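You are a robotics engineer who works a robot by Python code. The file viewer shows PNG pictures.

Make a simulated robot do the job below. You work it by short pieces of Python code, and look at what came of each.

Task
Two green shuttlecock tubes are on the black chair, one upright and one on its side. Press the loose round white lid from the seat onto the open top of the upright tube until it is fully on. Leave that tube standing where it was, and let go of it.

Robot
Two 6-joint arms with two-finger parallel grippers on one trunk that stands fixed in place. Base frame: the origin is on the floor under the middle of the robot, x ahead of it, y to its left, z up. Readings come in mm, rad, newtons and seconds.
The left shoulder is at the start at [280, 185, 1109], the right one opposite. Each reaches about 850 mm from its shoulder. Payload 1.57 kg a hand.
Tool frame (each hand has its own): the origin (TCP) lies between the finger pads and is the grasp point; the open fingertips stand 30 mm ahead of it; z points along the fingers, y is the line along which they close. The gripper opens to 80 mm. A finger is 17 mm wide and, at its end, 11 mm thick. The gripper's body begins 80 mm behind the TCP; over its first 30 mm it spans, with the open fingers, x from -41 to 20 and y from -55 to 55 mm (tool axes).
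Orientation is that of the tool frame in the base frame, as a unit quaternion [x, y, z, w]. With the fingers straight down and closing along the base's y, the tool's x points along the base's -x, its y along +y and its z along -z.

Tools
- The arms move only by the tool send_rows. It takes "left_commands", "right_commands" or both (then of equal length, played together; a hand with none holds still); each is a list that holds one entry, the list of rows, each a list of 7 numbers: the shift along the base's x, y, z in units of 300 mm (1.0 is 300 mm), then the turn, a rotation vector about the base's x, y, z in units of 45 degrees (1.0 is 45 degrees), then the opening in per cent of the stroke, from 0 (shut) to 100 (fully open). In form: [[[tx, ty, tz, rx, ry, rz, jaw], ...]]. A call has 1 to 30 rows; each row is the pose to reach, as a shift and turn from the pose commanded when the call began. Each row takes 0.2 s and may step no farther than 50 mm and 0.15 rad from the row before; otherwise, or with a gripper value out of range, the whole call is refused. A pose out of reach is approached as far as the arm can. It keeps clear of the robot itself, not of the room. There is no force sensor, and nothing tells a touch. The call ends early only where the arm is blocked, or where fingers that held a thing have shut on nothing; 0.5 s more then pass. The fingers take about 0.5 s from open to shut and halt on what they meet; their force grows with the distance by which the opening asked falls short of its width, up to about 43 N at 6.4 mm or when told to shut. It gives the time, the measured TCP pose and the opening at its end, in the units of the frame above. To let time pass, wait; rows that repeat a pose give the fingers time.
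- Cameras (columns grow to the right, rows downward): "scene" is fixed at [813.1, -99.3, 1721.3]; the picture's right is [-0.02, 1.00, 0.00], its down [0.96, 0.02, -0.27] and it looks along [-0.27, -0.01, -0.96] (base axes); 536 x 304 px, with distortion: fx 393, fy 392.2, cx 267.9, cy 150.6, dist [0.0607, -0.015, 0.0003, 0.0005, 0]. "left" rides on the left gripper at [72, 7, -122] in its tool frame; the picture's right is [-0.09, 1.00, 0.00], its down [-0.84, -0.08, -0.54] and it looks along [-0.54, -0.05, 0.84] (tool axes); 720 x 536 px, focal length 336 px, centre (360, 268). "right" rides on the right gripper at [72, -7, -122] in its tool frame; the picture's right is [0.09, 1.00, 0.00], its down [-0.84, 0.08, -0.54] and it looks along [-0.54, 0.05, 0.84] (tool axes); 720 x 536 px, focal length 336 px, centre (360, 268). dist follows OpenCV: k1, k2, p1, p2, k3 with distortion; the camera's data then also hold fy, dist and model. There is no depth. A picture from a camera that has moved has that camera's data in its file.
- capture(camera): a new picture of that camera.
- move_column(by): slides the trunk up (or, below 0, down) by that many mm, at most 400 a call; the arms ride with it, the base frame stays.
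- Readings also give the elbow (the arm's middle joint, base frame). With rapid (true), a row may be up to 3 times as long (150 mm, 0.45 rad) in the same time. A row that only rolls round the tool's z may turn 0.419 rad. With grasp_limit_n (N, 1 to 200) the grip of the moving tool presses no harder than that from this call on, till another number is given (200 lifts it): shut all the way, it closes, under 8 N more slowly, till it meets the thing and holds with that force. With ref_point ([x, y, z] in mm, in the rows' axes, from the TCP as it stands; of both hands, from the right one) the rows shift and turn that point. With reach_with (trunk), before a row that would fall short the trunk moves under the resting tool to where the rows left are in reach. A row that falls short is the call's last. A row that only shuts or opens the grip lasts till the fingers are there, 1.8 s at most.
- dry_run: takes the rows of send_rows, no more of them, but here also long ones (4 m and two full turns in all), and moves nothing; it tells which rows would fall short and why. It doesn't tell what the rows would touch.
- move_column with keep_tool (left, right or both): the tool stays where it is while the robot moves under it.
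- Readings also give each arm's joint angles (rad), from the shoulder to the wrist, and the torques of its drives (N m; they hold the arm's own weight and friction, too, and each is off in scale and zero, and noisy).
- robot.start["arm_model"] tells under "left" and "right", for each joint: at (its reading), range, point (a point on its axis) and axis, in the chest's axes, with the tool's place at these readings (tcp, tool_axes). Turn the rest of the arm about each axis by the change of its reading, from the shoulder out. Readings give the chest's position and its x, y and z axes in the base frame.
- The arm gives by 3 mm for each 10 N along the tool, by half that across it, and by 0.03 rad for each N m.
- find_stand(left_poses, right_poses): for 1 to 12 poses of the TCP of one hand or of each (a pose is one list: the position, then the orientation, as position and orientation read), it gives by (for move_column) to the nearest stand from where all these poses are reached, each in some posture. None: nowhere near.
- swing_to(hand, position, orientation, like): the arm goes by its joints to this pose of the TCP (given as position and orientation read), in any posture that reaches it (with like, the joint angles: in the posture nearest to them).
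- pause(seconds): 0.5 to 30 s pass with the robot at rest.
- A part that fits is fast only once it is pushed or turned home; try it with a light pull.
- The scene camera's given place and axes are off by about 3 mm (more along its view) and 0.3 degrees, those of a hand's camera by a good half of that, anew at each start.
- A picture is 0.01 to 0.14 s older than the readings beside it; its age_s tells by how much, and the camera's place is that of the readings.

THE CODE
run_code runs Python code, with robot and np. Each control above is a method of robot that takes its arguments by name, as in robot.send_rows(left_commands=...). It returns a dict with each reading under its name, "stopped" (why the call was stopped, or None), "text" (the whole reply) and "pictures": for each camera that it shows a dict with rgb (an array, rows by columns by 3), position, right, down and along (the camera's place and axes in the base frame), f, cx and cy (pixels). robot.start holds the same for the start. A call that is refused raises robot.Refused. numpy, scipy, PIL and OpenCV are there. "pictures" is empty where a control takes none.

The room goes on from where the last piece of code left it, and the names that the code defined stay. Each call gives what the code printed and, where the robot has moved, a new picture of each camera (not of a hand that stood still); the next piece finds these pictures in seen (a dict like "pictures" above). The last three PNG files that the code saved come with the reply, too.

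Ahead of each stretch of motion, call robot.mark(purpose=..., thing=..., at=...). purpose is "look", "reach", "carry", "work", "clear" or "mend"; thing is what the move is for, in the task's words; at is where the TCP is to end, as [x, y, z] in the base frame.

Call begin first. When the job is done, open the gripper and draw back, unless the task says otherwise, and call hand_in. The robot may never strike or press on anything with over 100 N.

Request:
begin()

```text
The code runs in /workdir/runs/start0.
time: 0.0
left_position: [593.4, 138.2, 1153.7]
left_orientation: [0.0, 1.0, 0.0, -0.001]
left_opening: 80.1
left_joint angles: [-0.15, -0.017, 0.0, 1.913, 0.0, 1.246, 0.15]
left_joint torques: [-0.2, -7.18, -0.13, -5.16, -0.08, -0.01, 0.01]
left_elbow: [311.9, 181.0, 1437.8]
right_position: [493.2, -374.3, 1157.0]
right_orientation: [0.0, 1.0, -0.001, 0.001]
right_opening: 79.8
right_joint angles: [0.726, -0.117, 0.0, 2.007, 0.0, 1.251, -0.726]
right_joint torques: [0.21, -4.96, 0.0, -5.3, -0.02, -0.06, 0.03]
right_elbow: [278.4, -181.8, 1442.0]
trunk travel left (down, up): [-704.0, 286.0]
chest position: [279.8, 0.5, 1109.5]
chest axes: [[1.0, -0.0002, -0.0001], [0.0002, 1.0, 0.0], [0.0001, 0.0, 1.0]]
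at 0 s; pictures: scene, right, left
```

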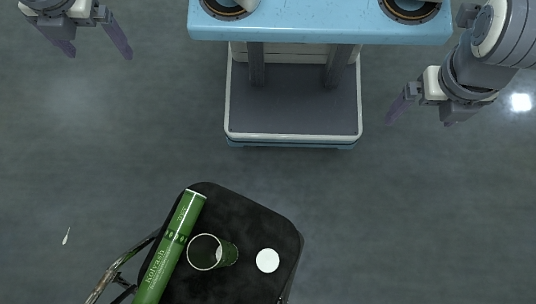

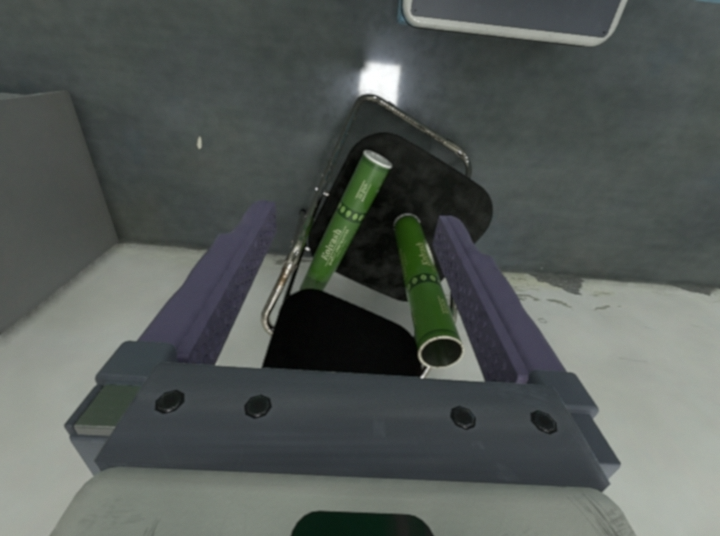

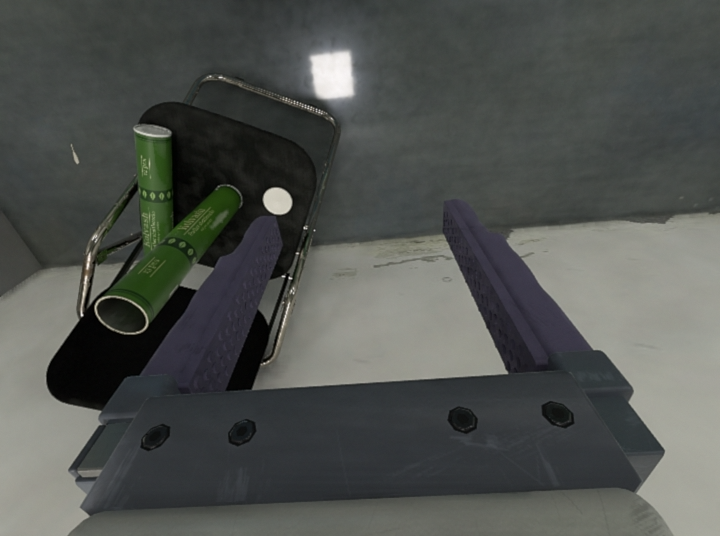

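```python
from PIL import Image
import cv2
S=robot.start
print(S.keys())
for k,p in S['pictures'].items():
    print(k,{a:b for a,b in p.items() if a!='rgb'})
print(S['arm_model'])
def crop(p,box,s,name):
    im=Image.fromarray(p['rgb']).crop(box); im=im.resize((im.width*s,im.height*s),Image.BICUBIC); im.save(name)
P=S['pictures']
crop(P['scene'],(120,170,320,304),6,'a.png')
crop(P['left'],(60,100,340,380),4,'b.png')
crop(P['right'],(270,120,520,390),4,'c.png')
```

```text
dict_keys(['stopped', 'text', 'time', 'left_position', 'left_orientation', 'left_opening', 'left_joint angles', 'left_joint torques', 'left_elbow', 'right_position', 'right_orientation', 'right_opening', 'right_joint angles', 'right_joint torques', 'right_elbow', 'trunk travel left (down, up)', 'chest position', 'chest axes', 'pictures', 'arm_model'])
scene {'position': array([ 813.1,  -99.3, 1721.3]), 'right': array([-0.0229,  0.9997,  0.    ]), 'down': array([ 0.9637,  0.0221, -0.2659]), 'along': array([-0.2658, -0.0061, -0.964 ]), 'f': 393.0, 'cx': 267.9, 'cy': 150.6, 'fy': 392.2, 'dist': array([ 0.0607, -0.015 ,  0.0003,  0.0005,  0.    ]), 'model': 'radial', 'age_s': 0.046}
right {'position': array([ 420.8, -380. , 1279.4]), 'right': array([-9.140e-02,  9.958e-01, -7.000e-04]), 'down': array([0.8376, 0.0772, 0.5408]), 'along': array([ 0.5387,  0.0488, -0.8411]), 'f': 336.2, 'cx': 360.0, 'cy': 268.0, 'age_s': 0.044}
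left {'position': array([ 521.4,  144.2, 1276.5]), 'right': array([9.270e-02, 9.957e-01, 1.000e-04]), 'down': array([ 0.8375, -0.078 ,  0.5408]), 'along': array([ 0.5385, -0.05  , -0.8411]), 'f': 336.2, 'cx': 360.0, 'cy': 268.0, 'age_s': 0.052}
{'left': {'at': [-0.14992, -0.01693, 0.0, 1.9134, -0.00035, 1.24669, 0.1494], 'range': [[-1.95477, 1.95477], [-0.31416, 2.70526], [0.0, 0.0], [0.03491, 2.56563], [-2.86234, 2.86234], [-2.00713, 2.00713], [-3.00197, 3.00197]], 'point': [[-0.1, 185.0, -99.9], [-0.1, 185.0, 0.1], [-1.7, 185.3, 98.7], [29.5, 180.6, 329.3], [128.1, 165.7, 333.1], [313.7, 137.6, 269.6], [313.6, 137.7, 199.6]], 'axis': [[-0.0001, 0.0, 1.0], [0.1493, 0.9888, 0.0], [0.0, 0.0, 0.0], [0.1493, 0.9888, 0.0], [-0.9368, 0.1415, 0.32], [0.1494, 0.9888, 0.0003], [0.0016, -0.0005, 1.0]], 'slides': [False, False, False, False, False, False, False], 'tcp': [313.4, 137.7, 44.6], 'tool_axes': [[-1.0, 0.0005, 0.0016], [0.0005, 1.0, 0.0005], [-0.0016, 0.0005, -1.0]]}, 'right': {'at': [0.72623, -0.11606, 0.0, 2.00643, -0.00017, 1.25123, -0.72606], 'range': [[-1.95477, 1.95477], [-0.31416, 2.70526], [0.0, 0.0], [0.03491, 2.56563], [-2.86234, 2.86234], [-2.00713, 2.00713], [-3.00197, 3.00197]], 'point': [[-0.1, -185.0, -99.9], [-0.1, -185.0, 0.1], [-8.6, -177.4, 98.0], [-2.2, -183.1, 330.6], [72.3, -249.3, 335.0], [213.0, -374.2, 272.8], [213.0, -374.2, 202.8]], 'axis': [[0.0001, 0.0, -1.0], [0.6641, 0.7477, 0.0], [0.0, 0.0, 0.0], [0.6641, 0.7477, 0.0], [0.7099, -0.6305, -0.314], [0.664, 0.7477, -0.0001], [0.0001, -0.0002, -1.0]], 'slides': [False, False, False, False, False, False, False], 'tcp': [213.0, -374.3, 47.8], 'tool_axes': [[-1.0, 0.0002, -0.0001], [0.0002, 1.0, -0.0002], [0.0001, -0.0002, -1.0]]}}
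at 0 s; pictures: a.png, b.png, c.png
```

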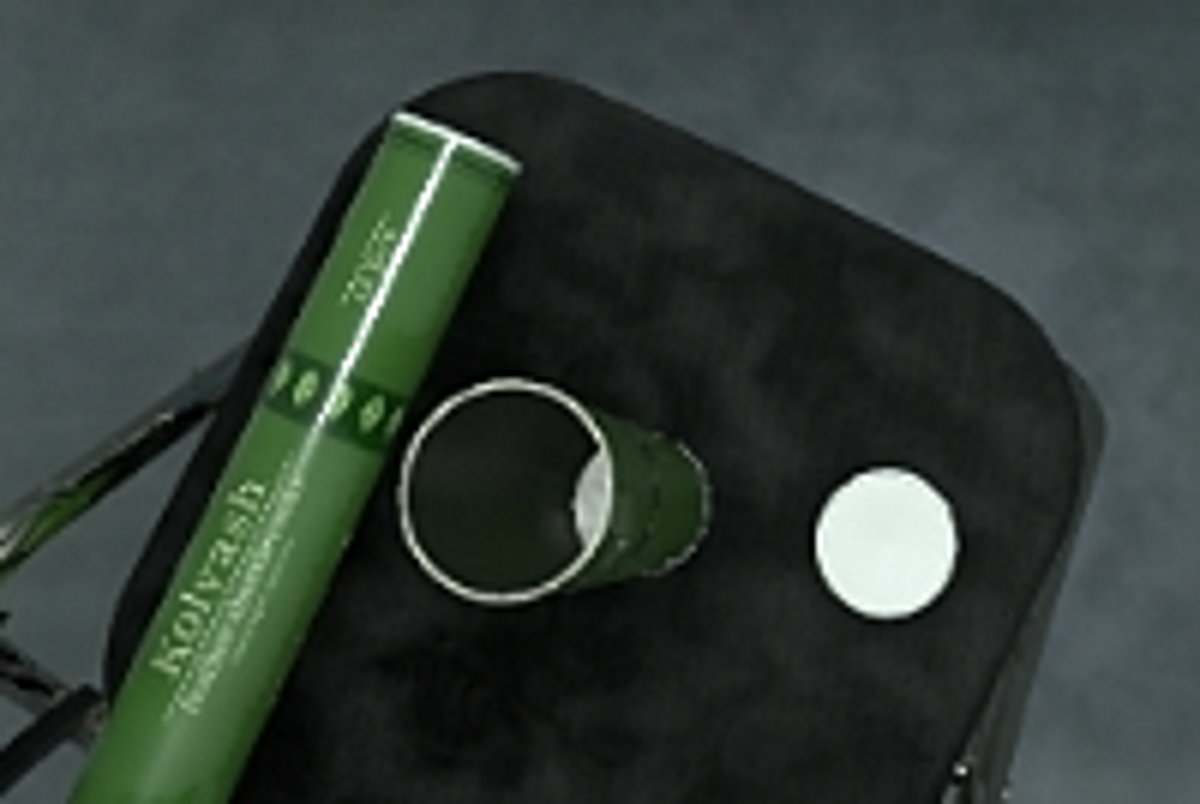

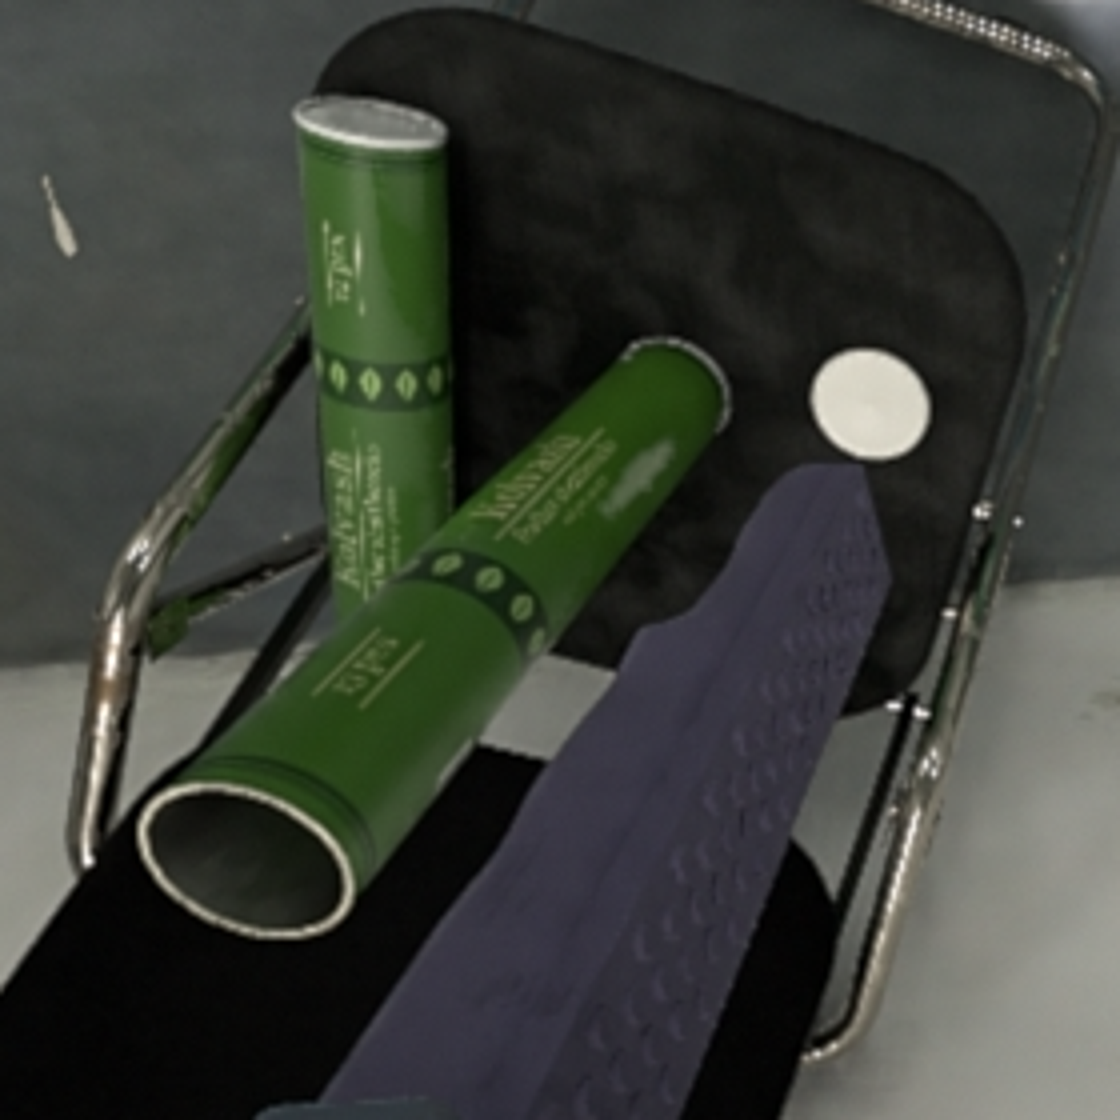

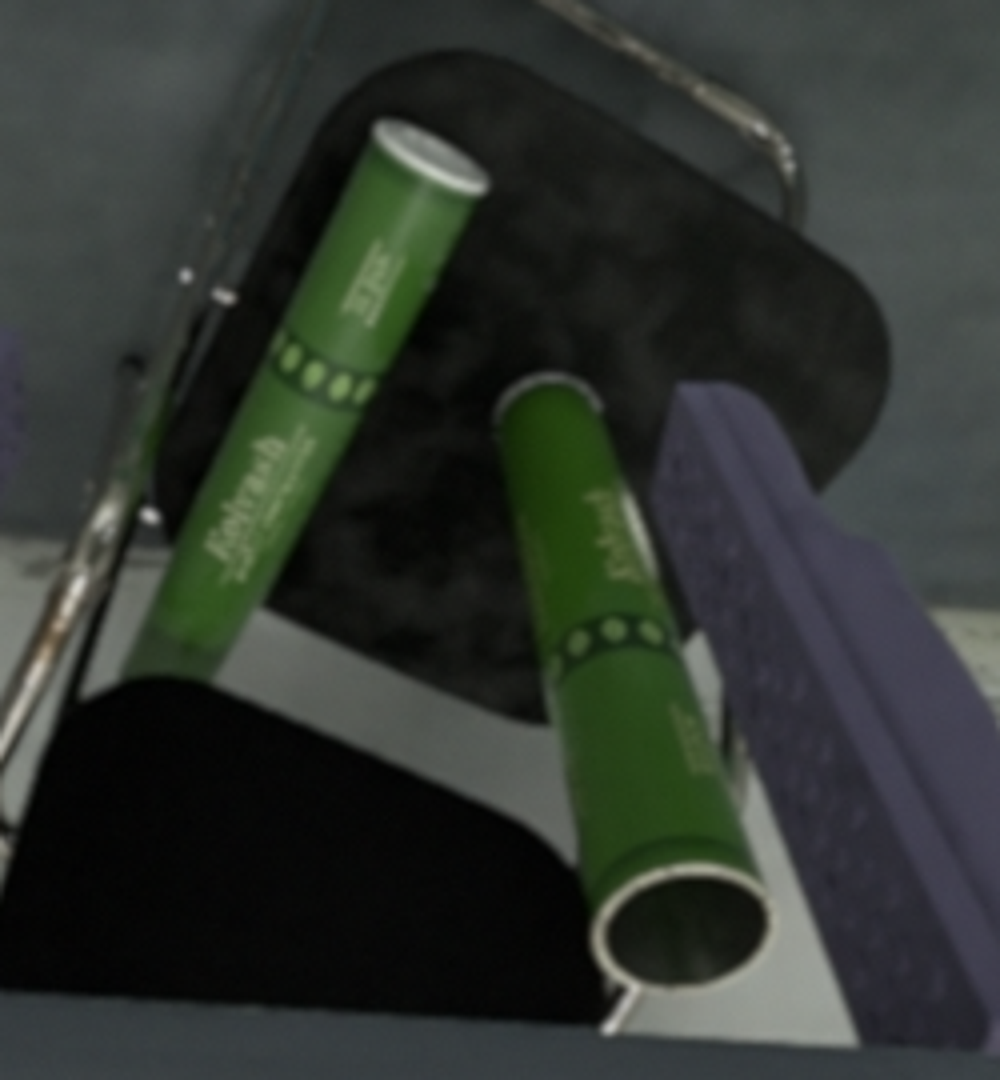

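```python
from scipy.optimize import least_squares
from scipy.spatial.transform import Rotation as Rot
from scipy.ndimage import map_coordinates
def axes(p): return np.array([p['right'],p['down'],p['along']])
def proj(p,X):
    X=np.atleast_2d(X); c=(X-p['position'])@axes(p).T
    x=c[:,0]/c[:,2]; y=c[:,1]/c[:,2]
    if 'dist' in p and p['dist'] is not None:
        k1,k2,p1,p2,k3=p['dist']; r2=x*x+y*y; f=1+k1*r2+k2*r2**2+k3*r2**3
        x,y=x*f+2*p1*x*y+p2*(r2+2*x*x), y*f+p1*(r2+2*y*y)+2*p2*x*y
    return np.stack([p['f']*x+p['cx'],p.get('fy',p['f'])*y+p['cy']],1)
def ray(p,uv):
    uv=np.atleast_2d(np.array(uv,float))
    K=np.array([[p['f'],0,p['cx']],[0,p.get('fy',p['f']),p['cy']],[0,0,1]])
    d=p.get('dist',None)
    n=cv2.undistortPoints(uv.reshape(-1,1,2),K,None if d is None else np.array(d,float)).reshape(-1,2)
    v=np.c_[n,np.ones(len(n))]@axes(p)
    return v/np.linalg.norm(v,axis=1)[:,None]
def tri(obs):
    A=np.zeros((3,3));b=np.zeros(3)
    for p,uv in obs:
        d=ray(p,uv)[0];M=np.eye(3)-np.outer(d,d);A+=M;b+=M@p['position']
    X=np.linalg.solve(A,b)
    return X,[np.round(proj(p,X)[0]-uv,2) for p,uv in obs]
def onz(p,uv,z):
    d=ray(p,uv);return p['position']+d*((z-p['position'][2])/d[:,2])[:,None]
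sc=lambda x,y:np.array([120+x/6-.5,170+y/6-.5])
lf=lambda x,y:np.array([60+x/4-.5,100+y/4-.5])
rt=lambda x,y:np.array([270+x/4-.5,120+y/4-.5])
print('rim',tri([(P['scene'],sc(506,491)),(P['left'],lf(247,861)),(P['right'],rt(682,928))]))
print('lid',tri([(P['scene'],sc(886,542)),(P['left'],lf(870,403))]))
print('lyingend',tri([(P['scene'],sc(456,140)),(P['left'],lf(370,123)),(P['right'],rt(431,157))]))
print('base',tri([(P['scene'],sc(638,505)),(P['left'],lf(672,395)),(P['right'],rt(550,420))]))
```

```text
rim (array([ 800.67855916, -223.26181065,  911.15318229]), [array([1.86, 0.09]), array([-1.38, -0.86]), array([-1.67,  0.96])])
lid (array([816.91594656, -98.88243451, 461.06898088]), [array([0.86, 0.76]), array([-1.22, -0.71])])
lyingend (array([ 621.02022372, -324.60203542,  498.17605887]), [array([1.76, 0.92]), array([-2.26, -0.51]), array([-0.87, -0.46])])
base (array([ 799.49558637, -223.45728385,  459.83223202]), [array([2.02, 0.13]), array([-1.34, -1.05]), array([-1.53,  0.98])])
at 0 s; pictures: none, as the robot has not moved
```

```python
def gray(p): return p['rgb'].astype(float).mean(2)
def samp(im,uv): return map_coordinates(im,[uv[:,1]-.5,uv[:,0]-.5],order=1)
def circ(c,r,th): return np.stack([c[0]+r*np.cos(th),c[1]+r*np.sin(th),np.full(np.shape(th*r),c[2])],-1)
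def ridge(p,c,r0,r1,n=48,mode='peak',im=None):
    if im is None: im=p['rgb'].astype(float).min(2)
    out=[]
    for th in np.linspace(0,2*np.pi,n,endpoint=False):
        rs=np.linspace(r0,r1,200); uv=proj(p,circ(c,rs,th)); v=samp(im,uv)
        if mode=='peak':
            w=np.clip(v-(v.max()*0.7+v.min()*0.3),0,None); out.append((uv*w[:,None]).sum(0)/w.sum())
        else:
            t=(v.max()+v.min())/2; i=np.where(v>t)[0].max(); out.append(uv[i])
    return np.array(out)
def fitc(p,uv,z):
    X=onz(p,uv,z)
    f=lambda q:np.hypot(X[:,0]-q[0],X[:,1]-q[1])-q[2]
    r=least_squares(f,[X[:,0].mean(),X[:,1].mean(),35],loss='soft_l1',f_scale=.5)
    return r.x.round(2),f(r.x).std().round(2)
rimuv={}
for k in P:
    c=np.array([800.7,-223.3,911.])
    for it in range(3):
        uv=ridge(P[k],c,24,48); q,_=fitc(P[k],uv,911); c[:2]=q[:2]
    rimuv[k]=uv
    for z in (900,905,910,915): print(k,z,fitc(P[k],uv,z))
liduv={}
for k in ('scene','left'):
    uv=ridge(P[k],[817,-99,461],20,46,mode='edge'); liduv[k]=uv
    for z in (450,460,470): print(k,z,fitc(P[k],uv,z))
crop(P['left'],(255,178,300,223),20,'a.png')
crop(P['scene'],(245,238,290,283),20,'b.png')
crop(P['left'],(125,115,185,155),16,'c.png')
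```

```text
scene 900 (array([ 801.02, -227.79,   34.48]), np.float64(1.2))
scene 905 (array([ 801.09, -227.01,   34.27]), np.float64(1.19))
scene 910 (array([ 801.16, -226.23,   34.06]), np.float64(1.18))
scene 915 (array([ 801.24, -225.45,   33.85]), np.float64(1.17))
right 900 (array([ 815.97, -208.86,   39.14]), np.float64(1.86))
right 905 (array([ 810.76, -211.12,   38.62]), np.float64(1.84))
right 910 (array([ 805.55, -213.37,   38.1 ]), np.float64(1.81))
right 915 (array([ 800.35, -215.62,   37.59]), np.float64(1.79))
left 900 (array([ 812.75, -233.49,   35.57]), np.float64(1.34))
left 905 (array([ 808.88, -228.48,   35.1 ]), np.float64(1.32))
left 910 (array([ 805.01, -223.46,   34.63]), np.float64(1.3))
left 915 (array([ 801.14, -218.45,   34.16]), np.float64(1.29))
scene 450 (array([816.51, -99.77,  36.22]), np.float64(0.33))
scene 460 (array([816.48, -99.76,  35.94]), np.float64(0.33))
scene 470 (array([816.46, -99.76,  35.65]), np.float64(0.33))
left 450 (array([826.34, -98.43,  37.41]), np.float64(0.27))
left 460 (array([822.65, -95.49,  36.96]), np.float64(0.27))
left 470 (array([818.96, -92.56,  36.51]), np.float64(0.27))
at 0 s; pictures: a.png, b.png, c.png
```

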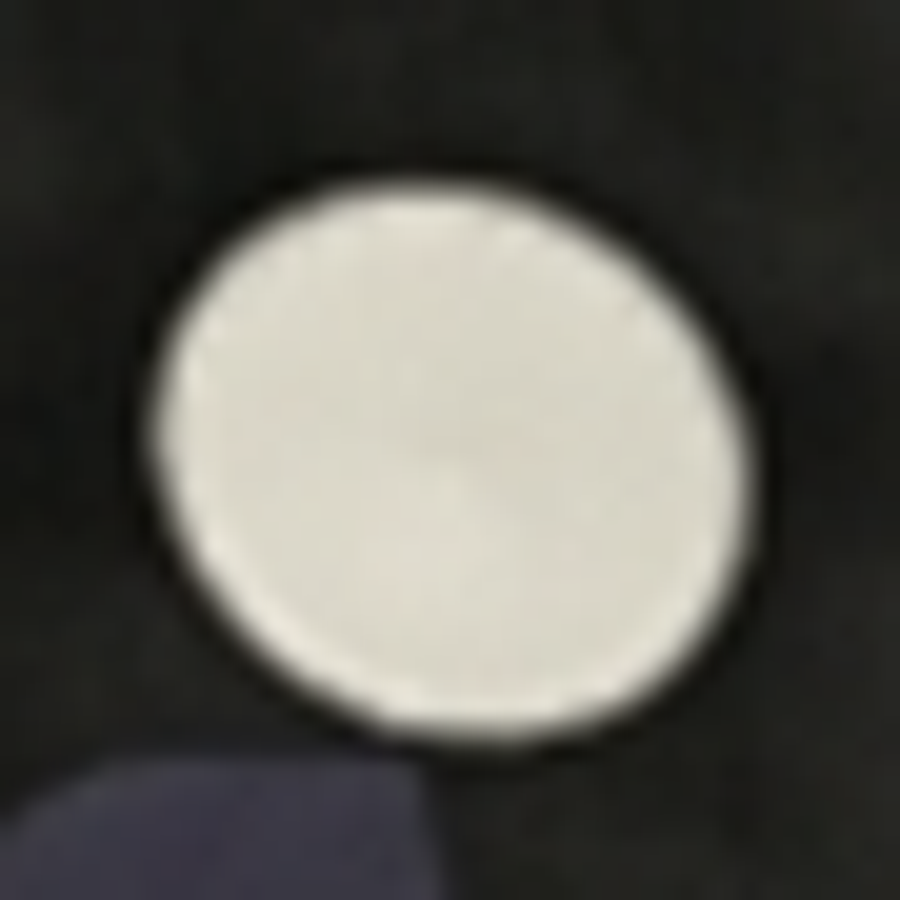

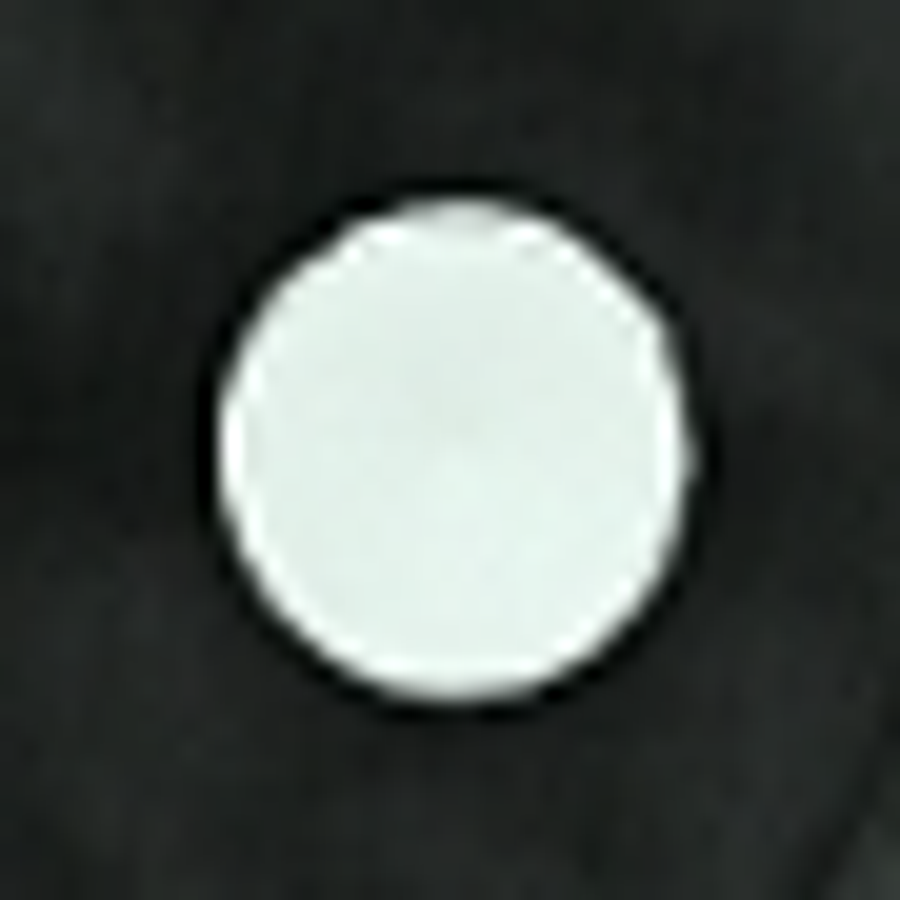

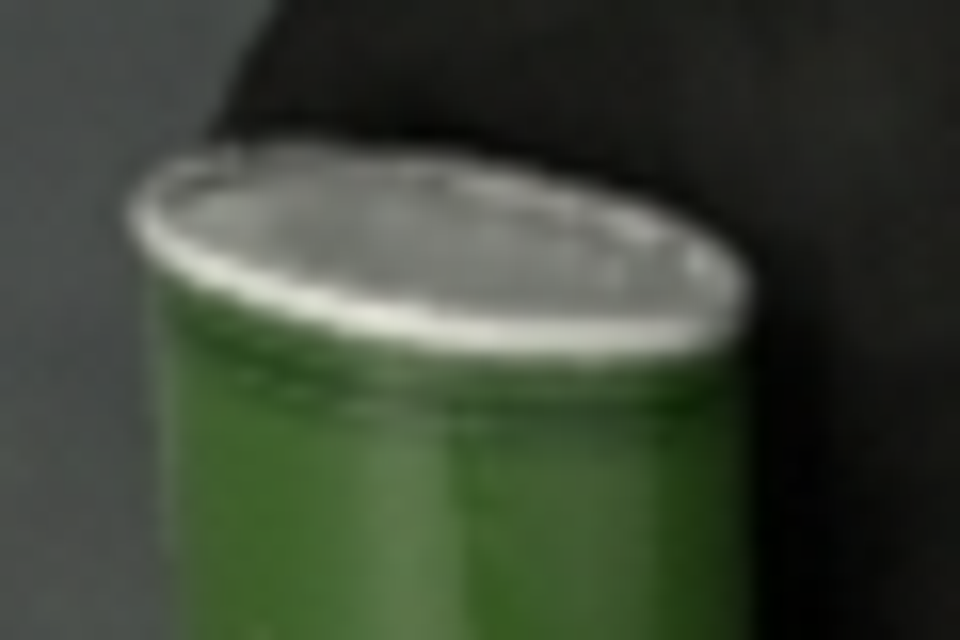

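```python
dn=[0,1,0,0]
print(robot.find_stand(right_poses=[[818,-97,485]+dn,[818,-97,1000]+dn,[801,-224,1000]+dn,[801,-224,925]+dn])['text'])
print(robot.find_stand(right_poses=[[818,-97,485]+dn])['text'])
crop(P['scene'],(0,0,150,80),7,'a.png')
crop(P['scene'],(376,0,536,140),6,'b.png')
g=lambda p:(255*(p['rgb']/255.)**0.5).astype(np.uint8)
Image.fromarray(np.hstack([g(P['left'])[60:420,30:350],g(P['right'])[60:420,220:540]])).resize((1280,720),Image.BICUBIC).save('c.png')
```

```text
by: None
by: -400.0
at 0 s; pictures: scene, a.png, b.png, c.png
```

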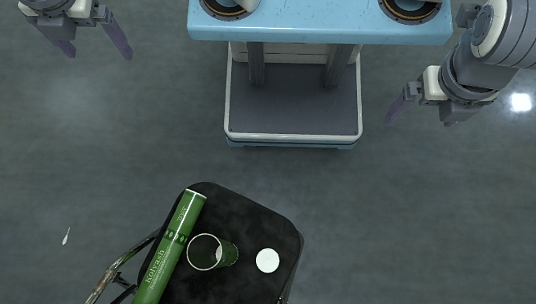

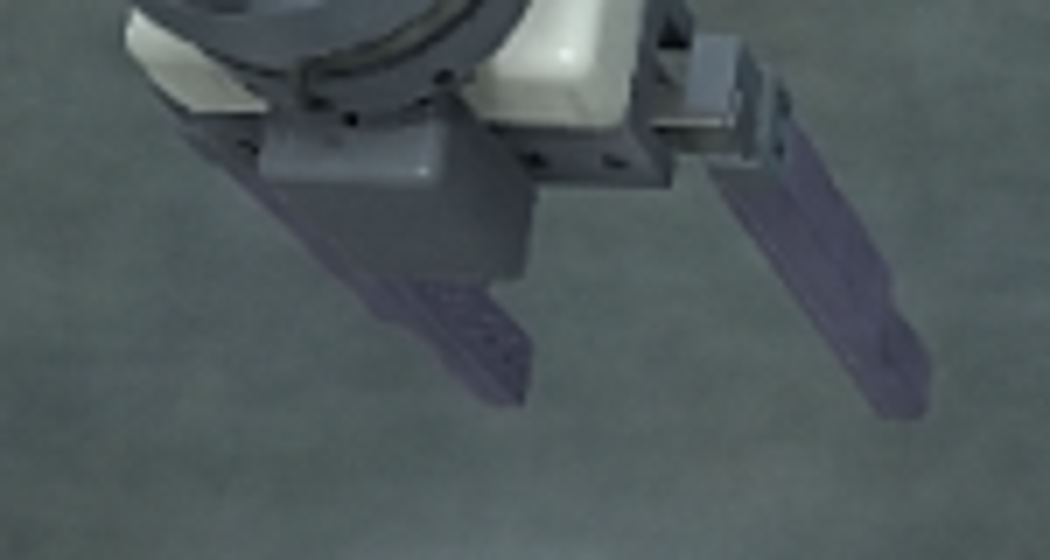

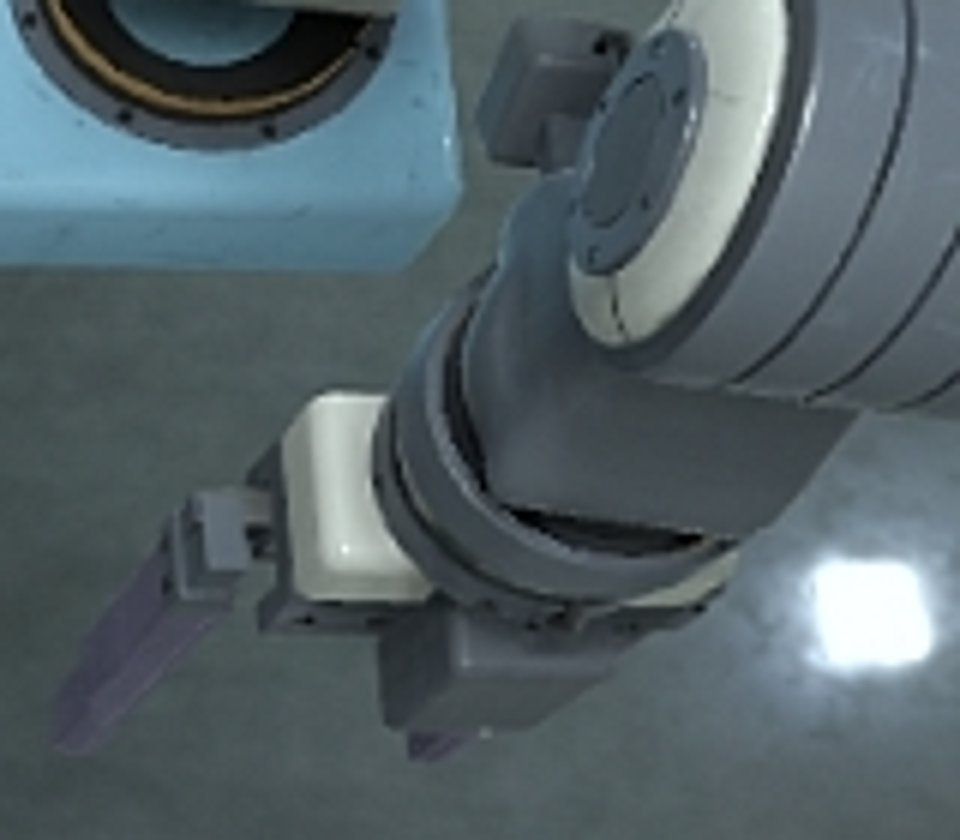

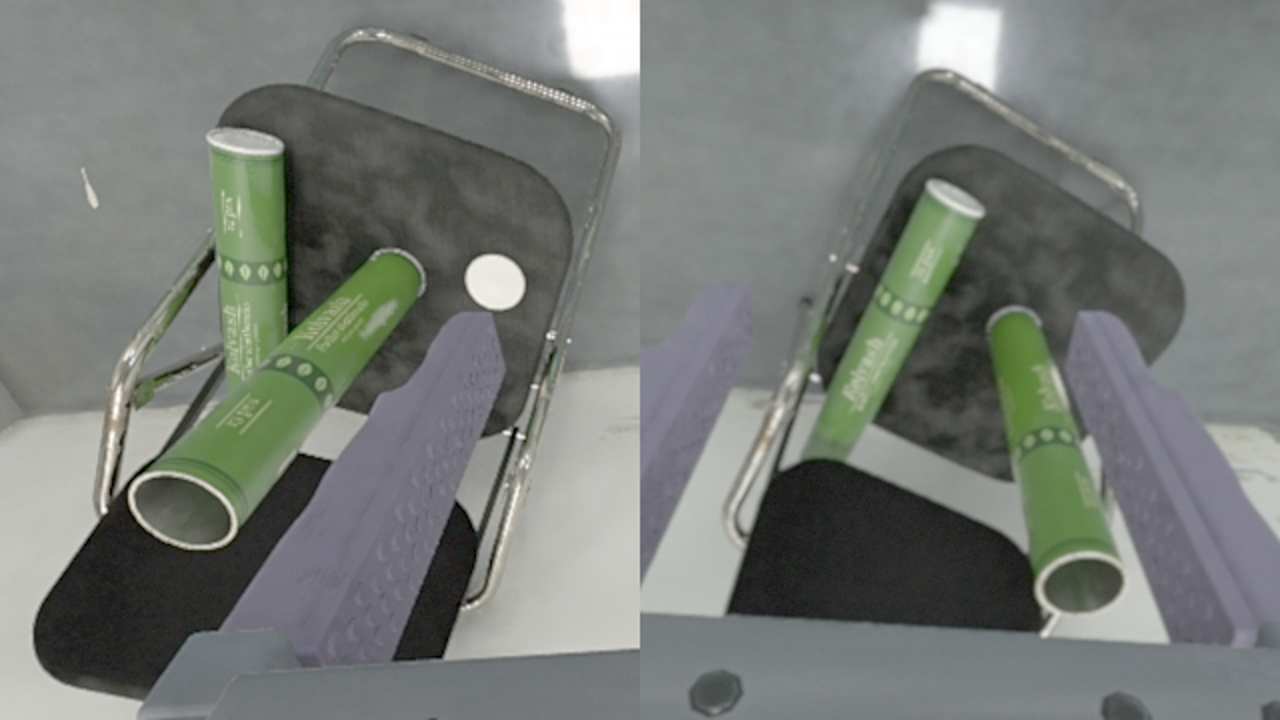

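```python
AM=S['arm_model']
def fk(side,q):
    m=AM[side]; R=np.eye(3); t=np.zeros(3); pts=[]
    for i in range(7):
        a=np.array(m['axis'][i]); p=np.array(m['point'][i]); pts.append(R@p+t)
        if np.linalg.norm(a)<.5: continue
        Ri=Rot.from_rotvec(a/np.linalg.norm(a)*(q[i]-m['at'][i])).as_matrix()
        t=R@(p-Ri@p)+t; R=R@Ri
    return R@np.array(m['tcp'])+t, R@np.array(m['tool_axes']).T, np.array(pts)
def ik(side,pos,R,cz,q0=None):
    m=AM[side]; ch=np.array([279.8,.5,cz]); rg=np.array(m['range']); rg[2]=[-1e-6,1e-6]
    def f(q):
        p,Rq,_=fk(side,q); return np.r_[p+ch-pos,200*Rot.from_matrix(Rq@R.T).as_rotvec()]
    r=least_squares(f,m['at'] if q0 is None else q0,bounds=(rg[:,0],rg[:,1]))
    return r.x,np.linalg.norm(r.fun),fk(side,r.x)[2]+ch
Rd=Rot.from_quat(dn).as_matrix()
np.set_printoptions(precision=2,suppress=True,linewidth=160)
for cz in (1050,1000,950,900,850,709):
    for pos in ([818,-97,485],[818,-97,1000],[801,-224,1000],[801,-224,925]):
        q,e,pts=ik('right',np.array(pos,float),Rd,cz); print(cz,pos,q,round(e,1),pts[3])
def rows_to(d,n=1,j=100): return [[list(np.array(d)/300*(i+1)/n)+[0,0,0,j] for i in range(n)]]
p0=np.array(S['right_position'])
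r=robot.dry_run(right_commands=[[list((np.array(t)-p0)/300)+[0,0,0,100] for t in ([818,-97,1050],[818,-97,800],[818,-97,700],[818,-97,650],[818,-97,600],[818,-97,550],[818,-97,485])]])
print(r['text'])
for ps in ([[818,-97,485],[801,-224,925]],[[818,-97,485],[801,-224,980]],[[801,-224,980]],[[818,-97,550]],[[818,-97,600]],[[818,-97,700]]):
    print(ps,robot.find_stand(right_poses=[p+dn for p in ps])['text'])
```

```text
1050 [818, -97, 485] [-0.16  2.01  0.    0.28  0.    0.81  0.16] 13.8 [ 559.21 -138.98  879.69]
1050 [818, -97, 1000] [-0.16  0.77  0.    1.05  0.    1.33  0.16] 0.0 [ 530.53 -143.68 1261.42]
1050 [801, -224, 1000] [ 0.08  0.68  0.    1.21 -0.    1.25 -0.08] 0.0 [ 514.   -202.21 1282.54]
1050 [801, -224, 925] [ 0.08  0.76  0.    1.33 -0.    1.05 -0.08] 0.0 [ 531.18 -203.51 1263.72]
1000 [818, -97, 485] [-0.16  1.81  0.    0.53  0.    0.8   0.16] 0.5 [ 586.41 -134.61  887.51]
1000 [818, -97, 1000] [-0.16  0.76  0.    0.89  0.    1.49  0.16] 0.0 [ 528.5  -144.02 1213.87]
1000 [801, -224, 1000] [ 0.08  0.66  0.    1.08 -0.    1.41 -0.08] 0.0 [ 508.6  -201.8  1237.89]
1000 [801, -224, 925] [ 0.08  0.7   0.    1.26 -0.    1.18 -0.08] 0.0 [ 518.74 -202.57 1227.63]
950 [818, -97, 485] [-0.16  1.59  0.    0.83  0.    0.71  0.16] 0.0 [ 603.12 -131.89  906.88]
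950 [818, -97, 1000] [-0.16  0.8   0.    0.64  0.    1.7   0.16] 0.1 [ 536.95 -142.65 1153.34]
950 [801, -224, 1000] [ 0.08  0.67  0.    0.89 -0.    1.58 -0.08] 0.0 [ 510.97 -201.98 1185.57]
950 [801, -224, 925] [ 0.08  0.67  0.    1.15 -0.    1.33 -0.08] 0.0 [ 510.53 -201.95 1186.01]
900 [818, -97, 485] [-0.16  1.43  0.    1.01  0.    0.7   0.16] 0.0 [ 605.78 -131.45  909.82]
900 [818, -97, 1000] [-0.16  0.86  0.    0.35  0.    1.89  0.16] 8.6 [ 548.68 -140.71 1087.1 ]
900 [801, -224, 1000] [ 0.08  0.74  0.    0.57 -0.    1.82 -0.08] 0.6 [ 527.71 -203.28 1117.76]
900 [801, -224, 925] [ 0.08  0.66  0.    0.99 -0.    1.49 -0.08] 0.0 [ 508.57 -201.8  1137.92]
850 [818, -97, 485] [-0.16  1.3   0.    1.12  0.    0.72  0.16] 0.0 [ 601.4  -132.16  904.94]
850 [818, -97, 1000] [-0.16  0.82  0.    0.29  0.    1.94  0.16] 27.6 [ 539.8  -142.13 1049.58]
850 [801, -224, 1000] [ 0.08  0.76  0.    0.37 -0.    1.95 -0.08] 15.3 [ 531.78 -203.64 1063.  ]
850 [801, -224, 925] [ 0.08  0.7   0.    0.75 -0.    1.69 -0.08] 0.0 [ 516.83 -202.43 1079.63]
709 [818, -97, 485] [-0.16  0.99  0.    1.25  0.    0.91  0.16] 0.0 [ 569.49 -137.35  860.88]
709 [818, -97, 1000] [-0.16  0.64  0.    0.24  0.    1.93  0.16] 93.8 [ 501.76 -148.38  951.22]
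709 [801, -224, 1000] [ 0.08  0.62  0.    0.24 -0.    1.99 -0.08] 82.8 [ 499.46 -201.13  955.41]
709 [801, -224, 925] [ 0.08  0.69  0.    0.31 -0.    1.98 -0.08] 44.9 [ 516.2  -202.45  939.28]
right hand would fall short: row 6, 7 (row 6: the arm is stretched; short by 29.0 mm and 0.0 rad; the last pose is in reach with the trunk moved by -100.0 mm; with reach_with the robot looks for a place from which the rows are in reach)
[[818, -97, 485], [801, -224, 925]] by: -200.0
[[818, -97, 485], [801, -224, 980]] by: None
[[801, -224, 980]] by: 100.0
[[818, -97, 550]] by: -300.0
[[818, -97, 600]] by: -300.0
[[818, -97, 700]] by: -200.0
at 0 s; pictures: scene
```

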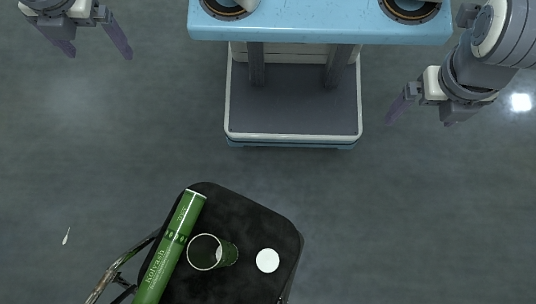

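```python
from scipy.interpolate import CubicSpline, PchipInterpolator
LOG=[]
def show(r):
    print(r['stopped'],r['time'],r['right_position'],r['right_orientation'],r['right_opening'],r['right_joint angles'],r['right_joint torques'],r['chest position'])
def go(wps,jaw,step=42,nmin=3,rot=None,**kw):
    global cmd
    W=np.vstack([cmd,np.array(wps,float).reshape(-1,3)])
    s=np.r_[0,np.cumsum(np.linalg.norm(np.diff(W,axis=0),axis=1)+1e-6)]
    f=PchipInterpolator(s,W)
    n=max(nmin,int(np.ceil(s[-1]/step))+2)
    w=np.ones(n); 
    if n>=3: w[0]=.45; w[-1]=.35
    if n>=5: w[1]=.85; w[-2]=.75
    u=np.cumsum(w)/w.sum(); X=f(u*s[-1])
    rv=np.zeros(3) if rot is None else np.array(rot)
    rows=[[float(v) for v in np.r_[(x-cmd)/300,rv*ui/(np.pi/4),jaw]] for x,ui in zip(X,u)]
    r=robot.send_rows(right_commands=[rows],**kw); cmd=W[-1].copy(); show(r); LOG.append(r); return r
robot.mark(purpose='reach',thing='white lid',at=[818,-97,490])
r=robot.move_column(by=-150); show(r)
V={}
V['r1']=robot.capture(camera='right')['pictures']['right']
cmd=np.array(r['right_position'])
r=go([[695,-190,1000]],100)
```

```text
None 2.3 [493.2, -373.9, 1007.4] [0.0, 1.0, -0.001, 0.001] 79.8 [0.726, -0.115, 0.0, 2.005, 0.0, 1.251, -0.726] [0.18, -4.49, 0.07, -5.02, -0.01, -0.1, 0.03] [279.8, -0.5, 960.6]
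None 4.6 [694.0, -192.6, 1002.6] [0.0, 1.0, -0.002, 0.0] 79.8 [0.016, 0.278, 0.0, 1.548, -0.002, 1.318, -0.016] [0.04, -10.7, 0.1, -5.61, 0.07, -0.1, 0.04] [279.9, -0.5, 960.7]
at 5 s; pictures: scene, right, left
```

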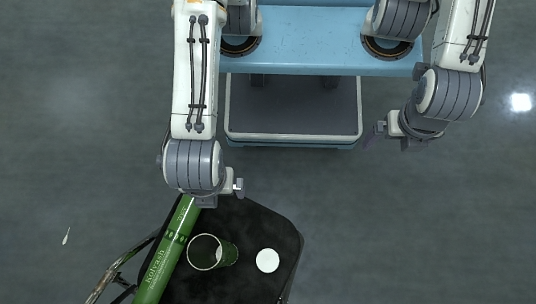

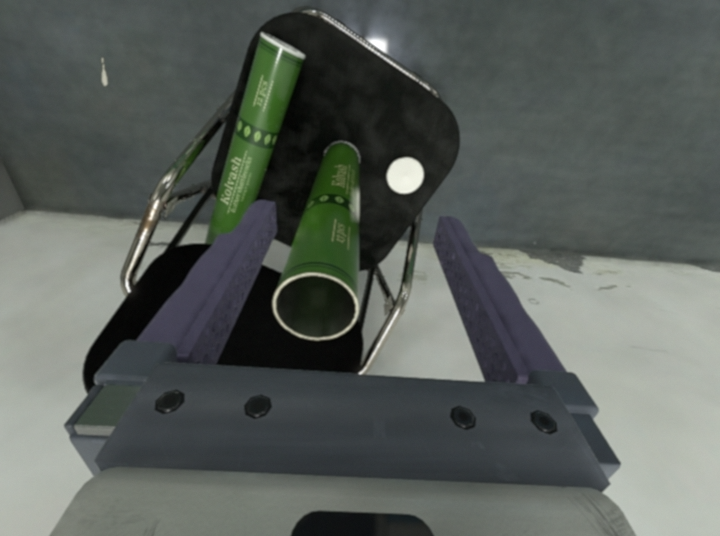

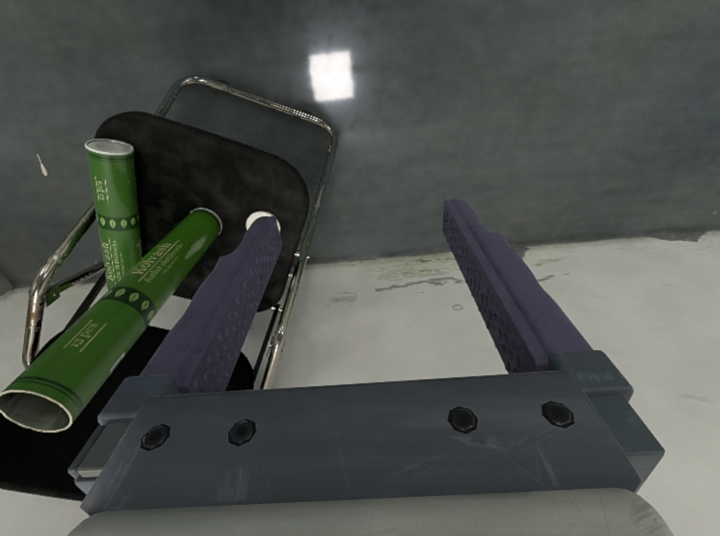

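```python
r=robot.capture(camera='right'); print(r['text']); V['r2']=r['pictures']['right']; V['l2']=seen['left']; V['r0']=P['right']; V['l0']=P['left']; V['s0']=P['scene']
print(seen['right']['position'],V['r2']['position'])
def ridge2(p,c,r0,r1,n=72):
    im=p['rgb'].astype(float)[:,:,0]; im=cv2.GaussianBlur(im,(0,0),.6)-cv2.GaussianBlur(im,(0,0),1.8)
    return ridge(p,c,r0,r1,n,im=im)
rimuv={}
for k in V:
    c=np.array([802,-221,912.])
    for w in (10,7,5,4):
        uv=ridge2(V[k],c,35-w,35+w); q,_=fitc(V[k],uv,912); c[:2]=q[:2]
    rimuv[k]=uv
    for z in (908,912,916): print(k,z,fitc(V[k],uv,z))
liduv={}
for k in ('s0','l0','r2'):
    uv=ridge(V[k],[819,-96,461],20,48,mode='edge'); liduv[k]=uv
    for z in (450,460,470): print(k,z,fitc(V[k],uv,z))
crop(V['r2'],(260,130,440,350),5,'a.png')
crop(V['r1'],(250,120,560,400),3,'b.png')
crop(V['r2'],(245,20,325,80),12,'c.png')
```

```text
taken
[ 622.  -198.9 1124.5] [ 622.  -198.9 1124.5]
r1 908 (array([ 804.98, -222.27,   35.44]), np.float64(2.3))
r1 912 (array([ 798.03, -225.15,   34.8 ]), np.float64(2.26))
r1 916 (array([ 791.09, -228.03,   34.16]), np.float64(2.22))
r2 908 (array([ 804.03, -219.08,   34.36]), np.float64(0.13))
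r2 912 (array([ 800.66, -218.71,   33.73]), np.float64(0.13))
r2 916 (array([ 797.3 , -218.33,   33.1 ]), np.float64(0.12))
code3:11: RuntimeWarning: invalid value encountered in divide
  w=np.clip(v-(v.max()*0.7+v.min()*0.3),0,None); out.append((uv*w[:,None]).sum(0)/w.sum())
Traceback (most recent call last):
  File "code7", line 11, in <module>
    uv=ridge2(V[k],c,35-w,35+w); q,_=fitc(V[k],uv,912); c[:2]=q[:2]
                                     ~~~~^^^^^^^^^^^^^
  File "code3", line 18, in fitc
    r=least_squares(f,[X[:,0].mean(),X[:,1].mean(),35],loss='soft_l1',f_scale=.5)
ValueError: Initial guess is outside of provided bounds
at 5 s; pictures: none, as the robot has not moved
```

```python
def ridge2(p,c,r0,r1,n=72):
    im=p['rgb'].astype(float)[:,:,0]; im=cv2.GaussianBlur(im,(0,0),.6)-cv2.GaussianBlur(im,(0,0),1.8)
    return ridge(p,c,r0,r1,n,im=im)
for k in ('s0','l0','r0','r2'):
    c=np.array([802,-221,912.])
    for w in (10,7,5,4):
        uv=ridge2(V[k],c,34-w,34+w); q,_=fitc(V[k],uv,912); c[:2]=q[:2]
    rimuv[k]=uv
    for z in (908,912,916): print(k,z,fitc(V[k],uv,z))
liduv={}
for k in ('s0','l0','r2'):
    uv=ridge(V[k],[819,-96,461],20,48,mode='edge'); liduv[k]=uv
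    for z in (450,460,470): print(k,z,fitc(V[k],uv,z))
crop(V['r2'],(260,130,440,350),5,'a.png')
crop(V['r1'],(250,120,560,400),3,'b.png')
crop(V['r2'],(245,20,325,80),12,'c.png')
```

```text
s0 908 (array([ 801.06, -226.43,   34.2 ]), np.float64(0.4))
s0 912 (array([ 801.11, -225.8 ,   34.03]), np.float64(0.4))
s0 916 (array([ 801.17, -225.18,   33.86]), np.float64(0.4))
l0 908 (array([ 806.94, -225.39,   34.67]), np.float64(0.15))
l0 912 (array([ 803.84, -221.38,   34.29]), np.float64(0.15))
l0 916 (array([ 800.74, -217.37,   33.92]), np.float64(0.15))
r0 908 (array([ 805.29, -216.52,   34.36]), np.float64(0.35))
r0 912 (array([ 801.15, -218.28,   33.99]), np.float64(0.34))
r0 916 (array([ 797.01, -220.04,   33.62]), np.float64(0.34))
r2 908 (array([ 804.03, -219.08,   34.37]), np.float64(0.13))
r2 912 (array([ 800.66, -218.71,   33.73]), np.float64(0.13))
r2 916 (array([ 797.3 , -218.33,   33.1 ]), np.float64(0.12))
s0 450 (array([816.54, -99.82,  36.24]), np.float64(0.33))
s0 460 (array([816.51, -99.81,  35.95]), np.float64(0.33))
s0 470 (array([816.48, -99.81,  35.67]), np.float64(0.33))
l0 450 (array([826.41, -98.4 ,  37.45]), np.float64(0.27))
l0 460 (array([822.72, -95.46,  37.  ]), np.float64(0.27))
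l0 470 (array([819.03, -92.53,  36.55]), np.float64(0.26))
r2 450 (array([824.83, -88.08,  37.57]), np.float64(0.25))
r2 460 (array([821.82, -89.72,  37.02]), np.float64(0.24))
r2 470 (array([818.82, -91.36,  36.46]), np.float64(0.24))
at 5 s; pictures: a.png, b.png, c.png
```

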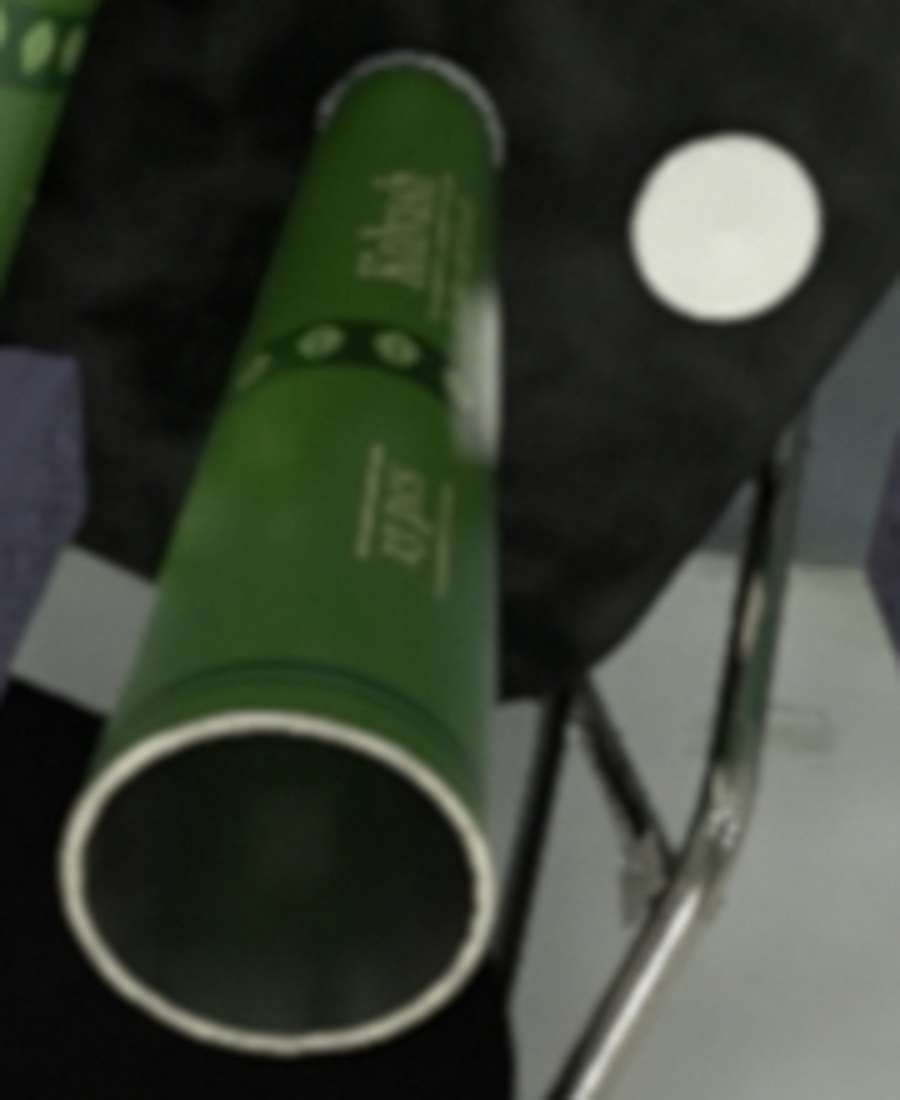

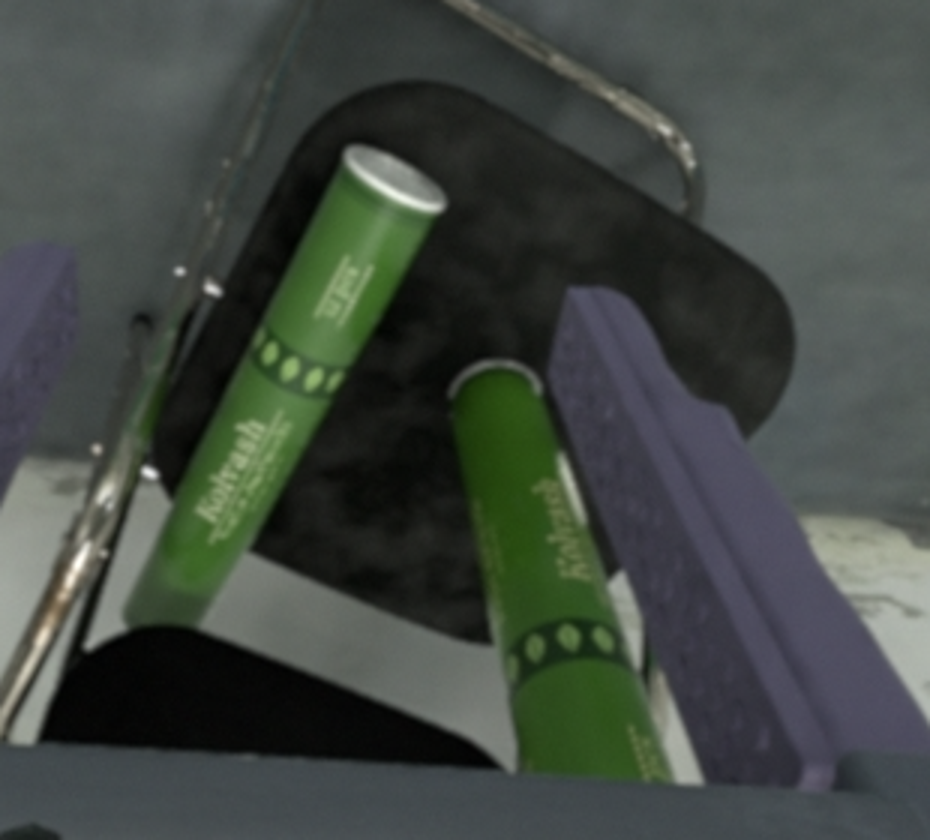

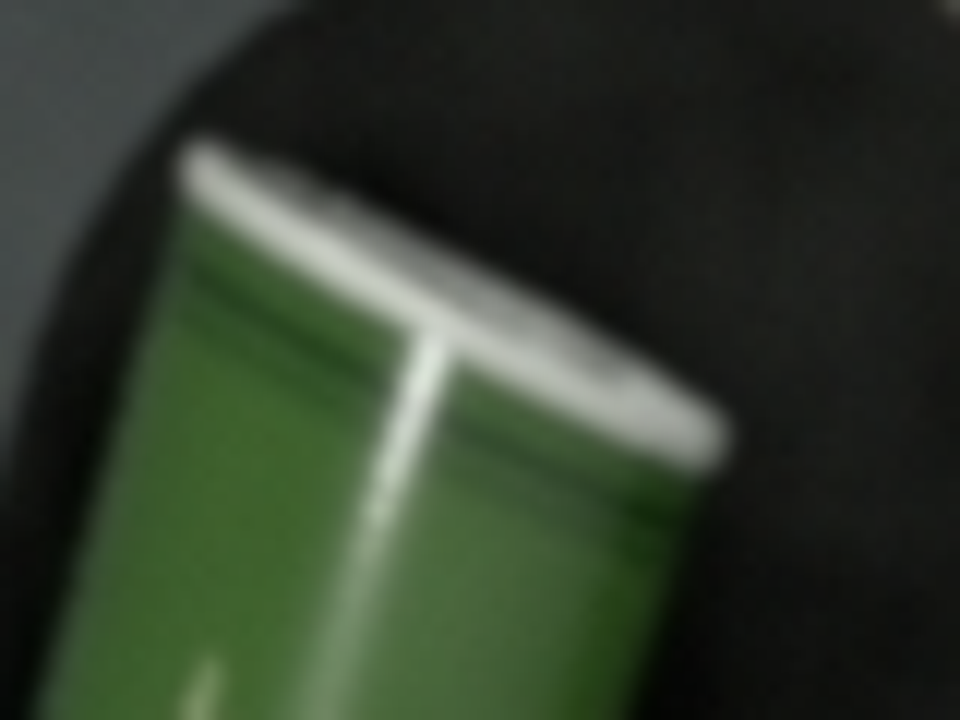

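```python
robot.mark(purpose='reach',thing='white lid',at=[819,-92,492])
r=go([[738,-118,955],[755,-90,860],[768,-90,565]],100)
V['r3']=robot.capture(camera='right')['pictures']['right']
p=V['r3']; print(proj(p,[[819,-92,470]]))
uv=ridge(p,[819,-92,470],20,46,mode='edge'); liduv['r3']=uv
for z in (460,465,470,475,480): print(z,fitc(p,uv,z))
u,v=proj(p,[[819,-92,470]])[0].astype(int)
crop(p,(u-80,v-80,u+80,v+80),6,'a.png')
```

```text
None 7.9 [766.8, -92.1, 564.4] [0.0, 1.0, -0.001, 0.001] 79.8 [-0.188, 1.26, 0.0, 1.374, 0.0, 0.508, 0.188] [0.28, -17.95, -0.05, -3.46, -0.03, -0.13, 0.04] [279.9, -0.5, 960.7]
[[352.38 250.59]]
460 (array([822.78, -90.47,  37.51]), np.float64(0.22))
465 (array([819.95, -90.62,  36.68]), np.float64(0.21))
470 (array([817.13, -90.78,  35.85]), np.float64(0.21))
475 (array([814.31, -90.93,  35.02]), np.float64(0.2))
480 (array([811.49, -91.09,  34.19]), np.float64(0.2))
at 8 s; pictures: scene, right, a.png
```

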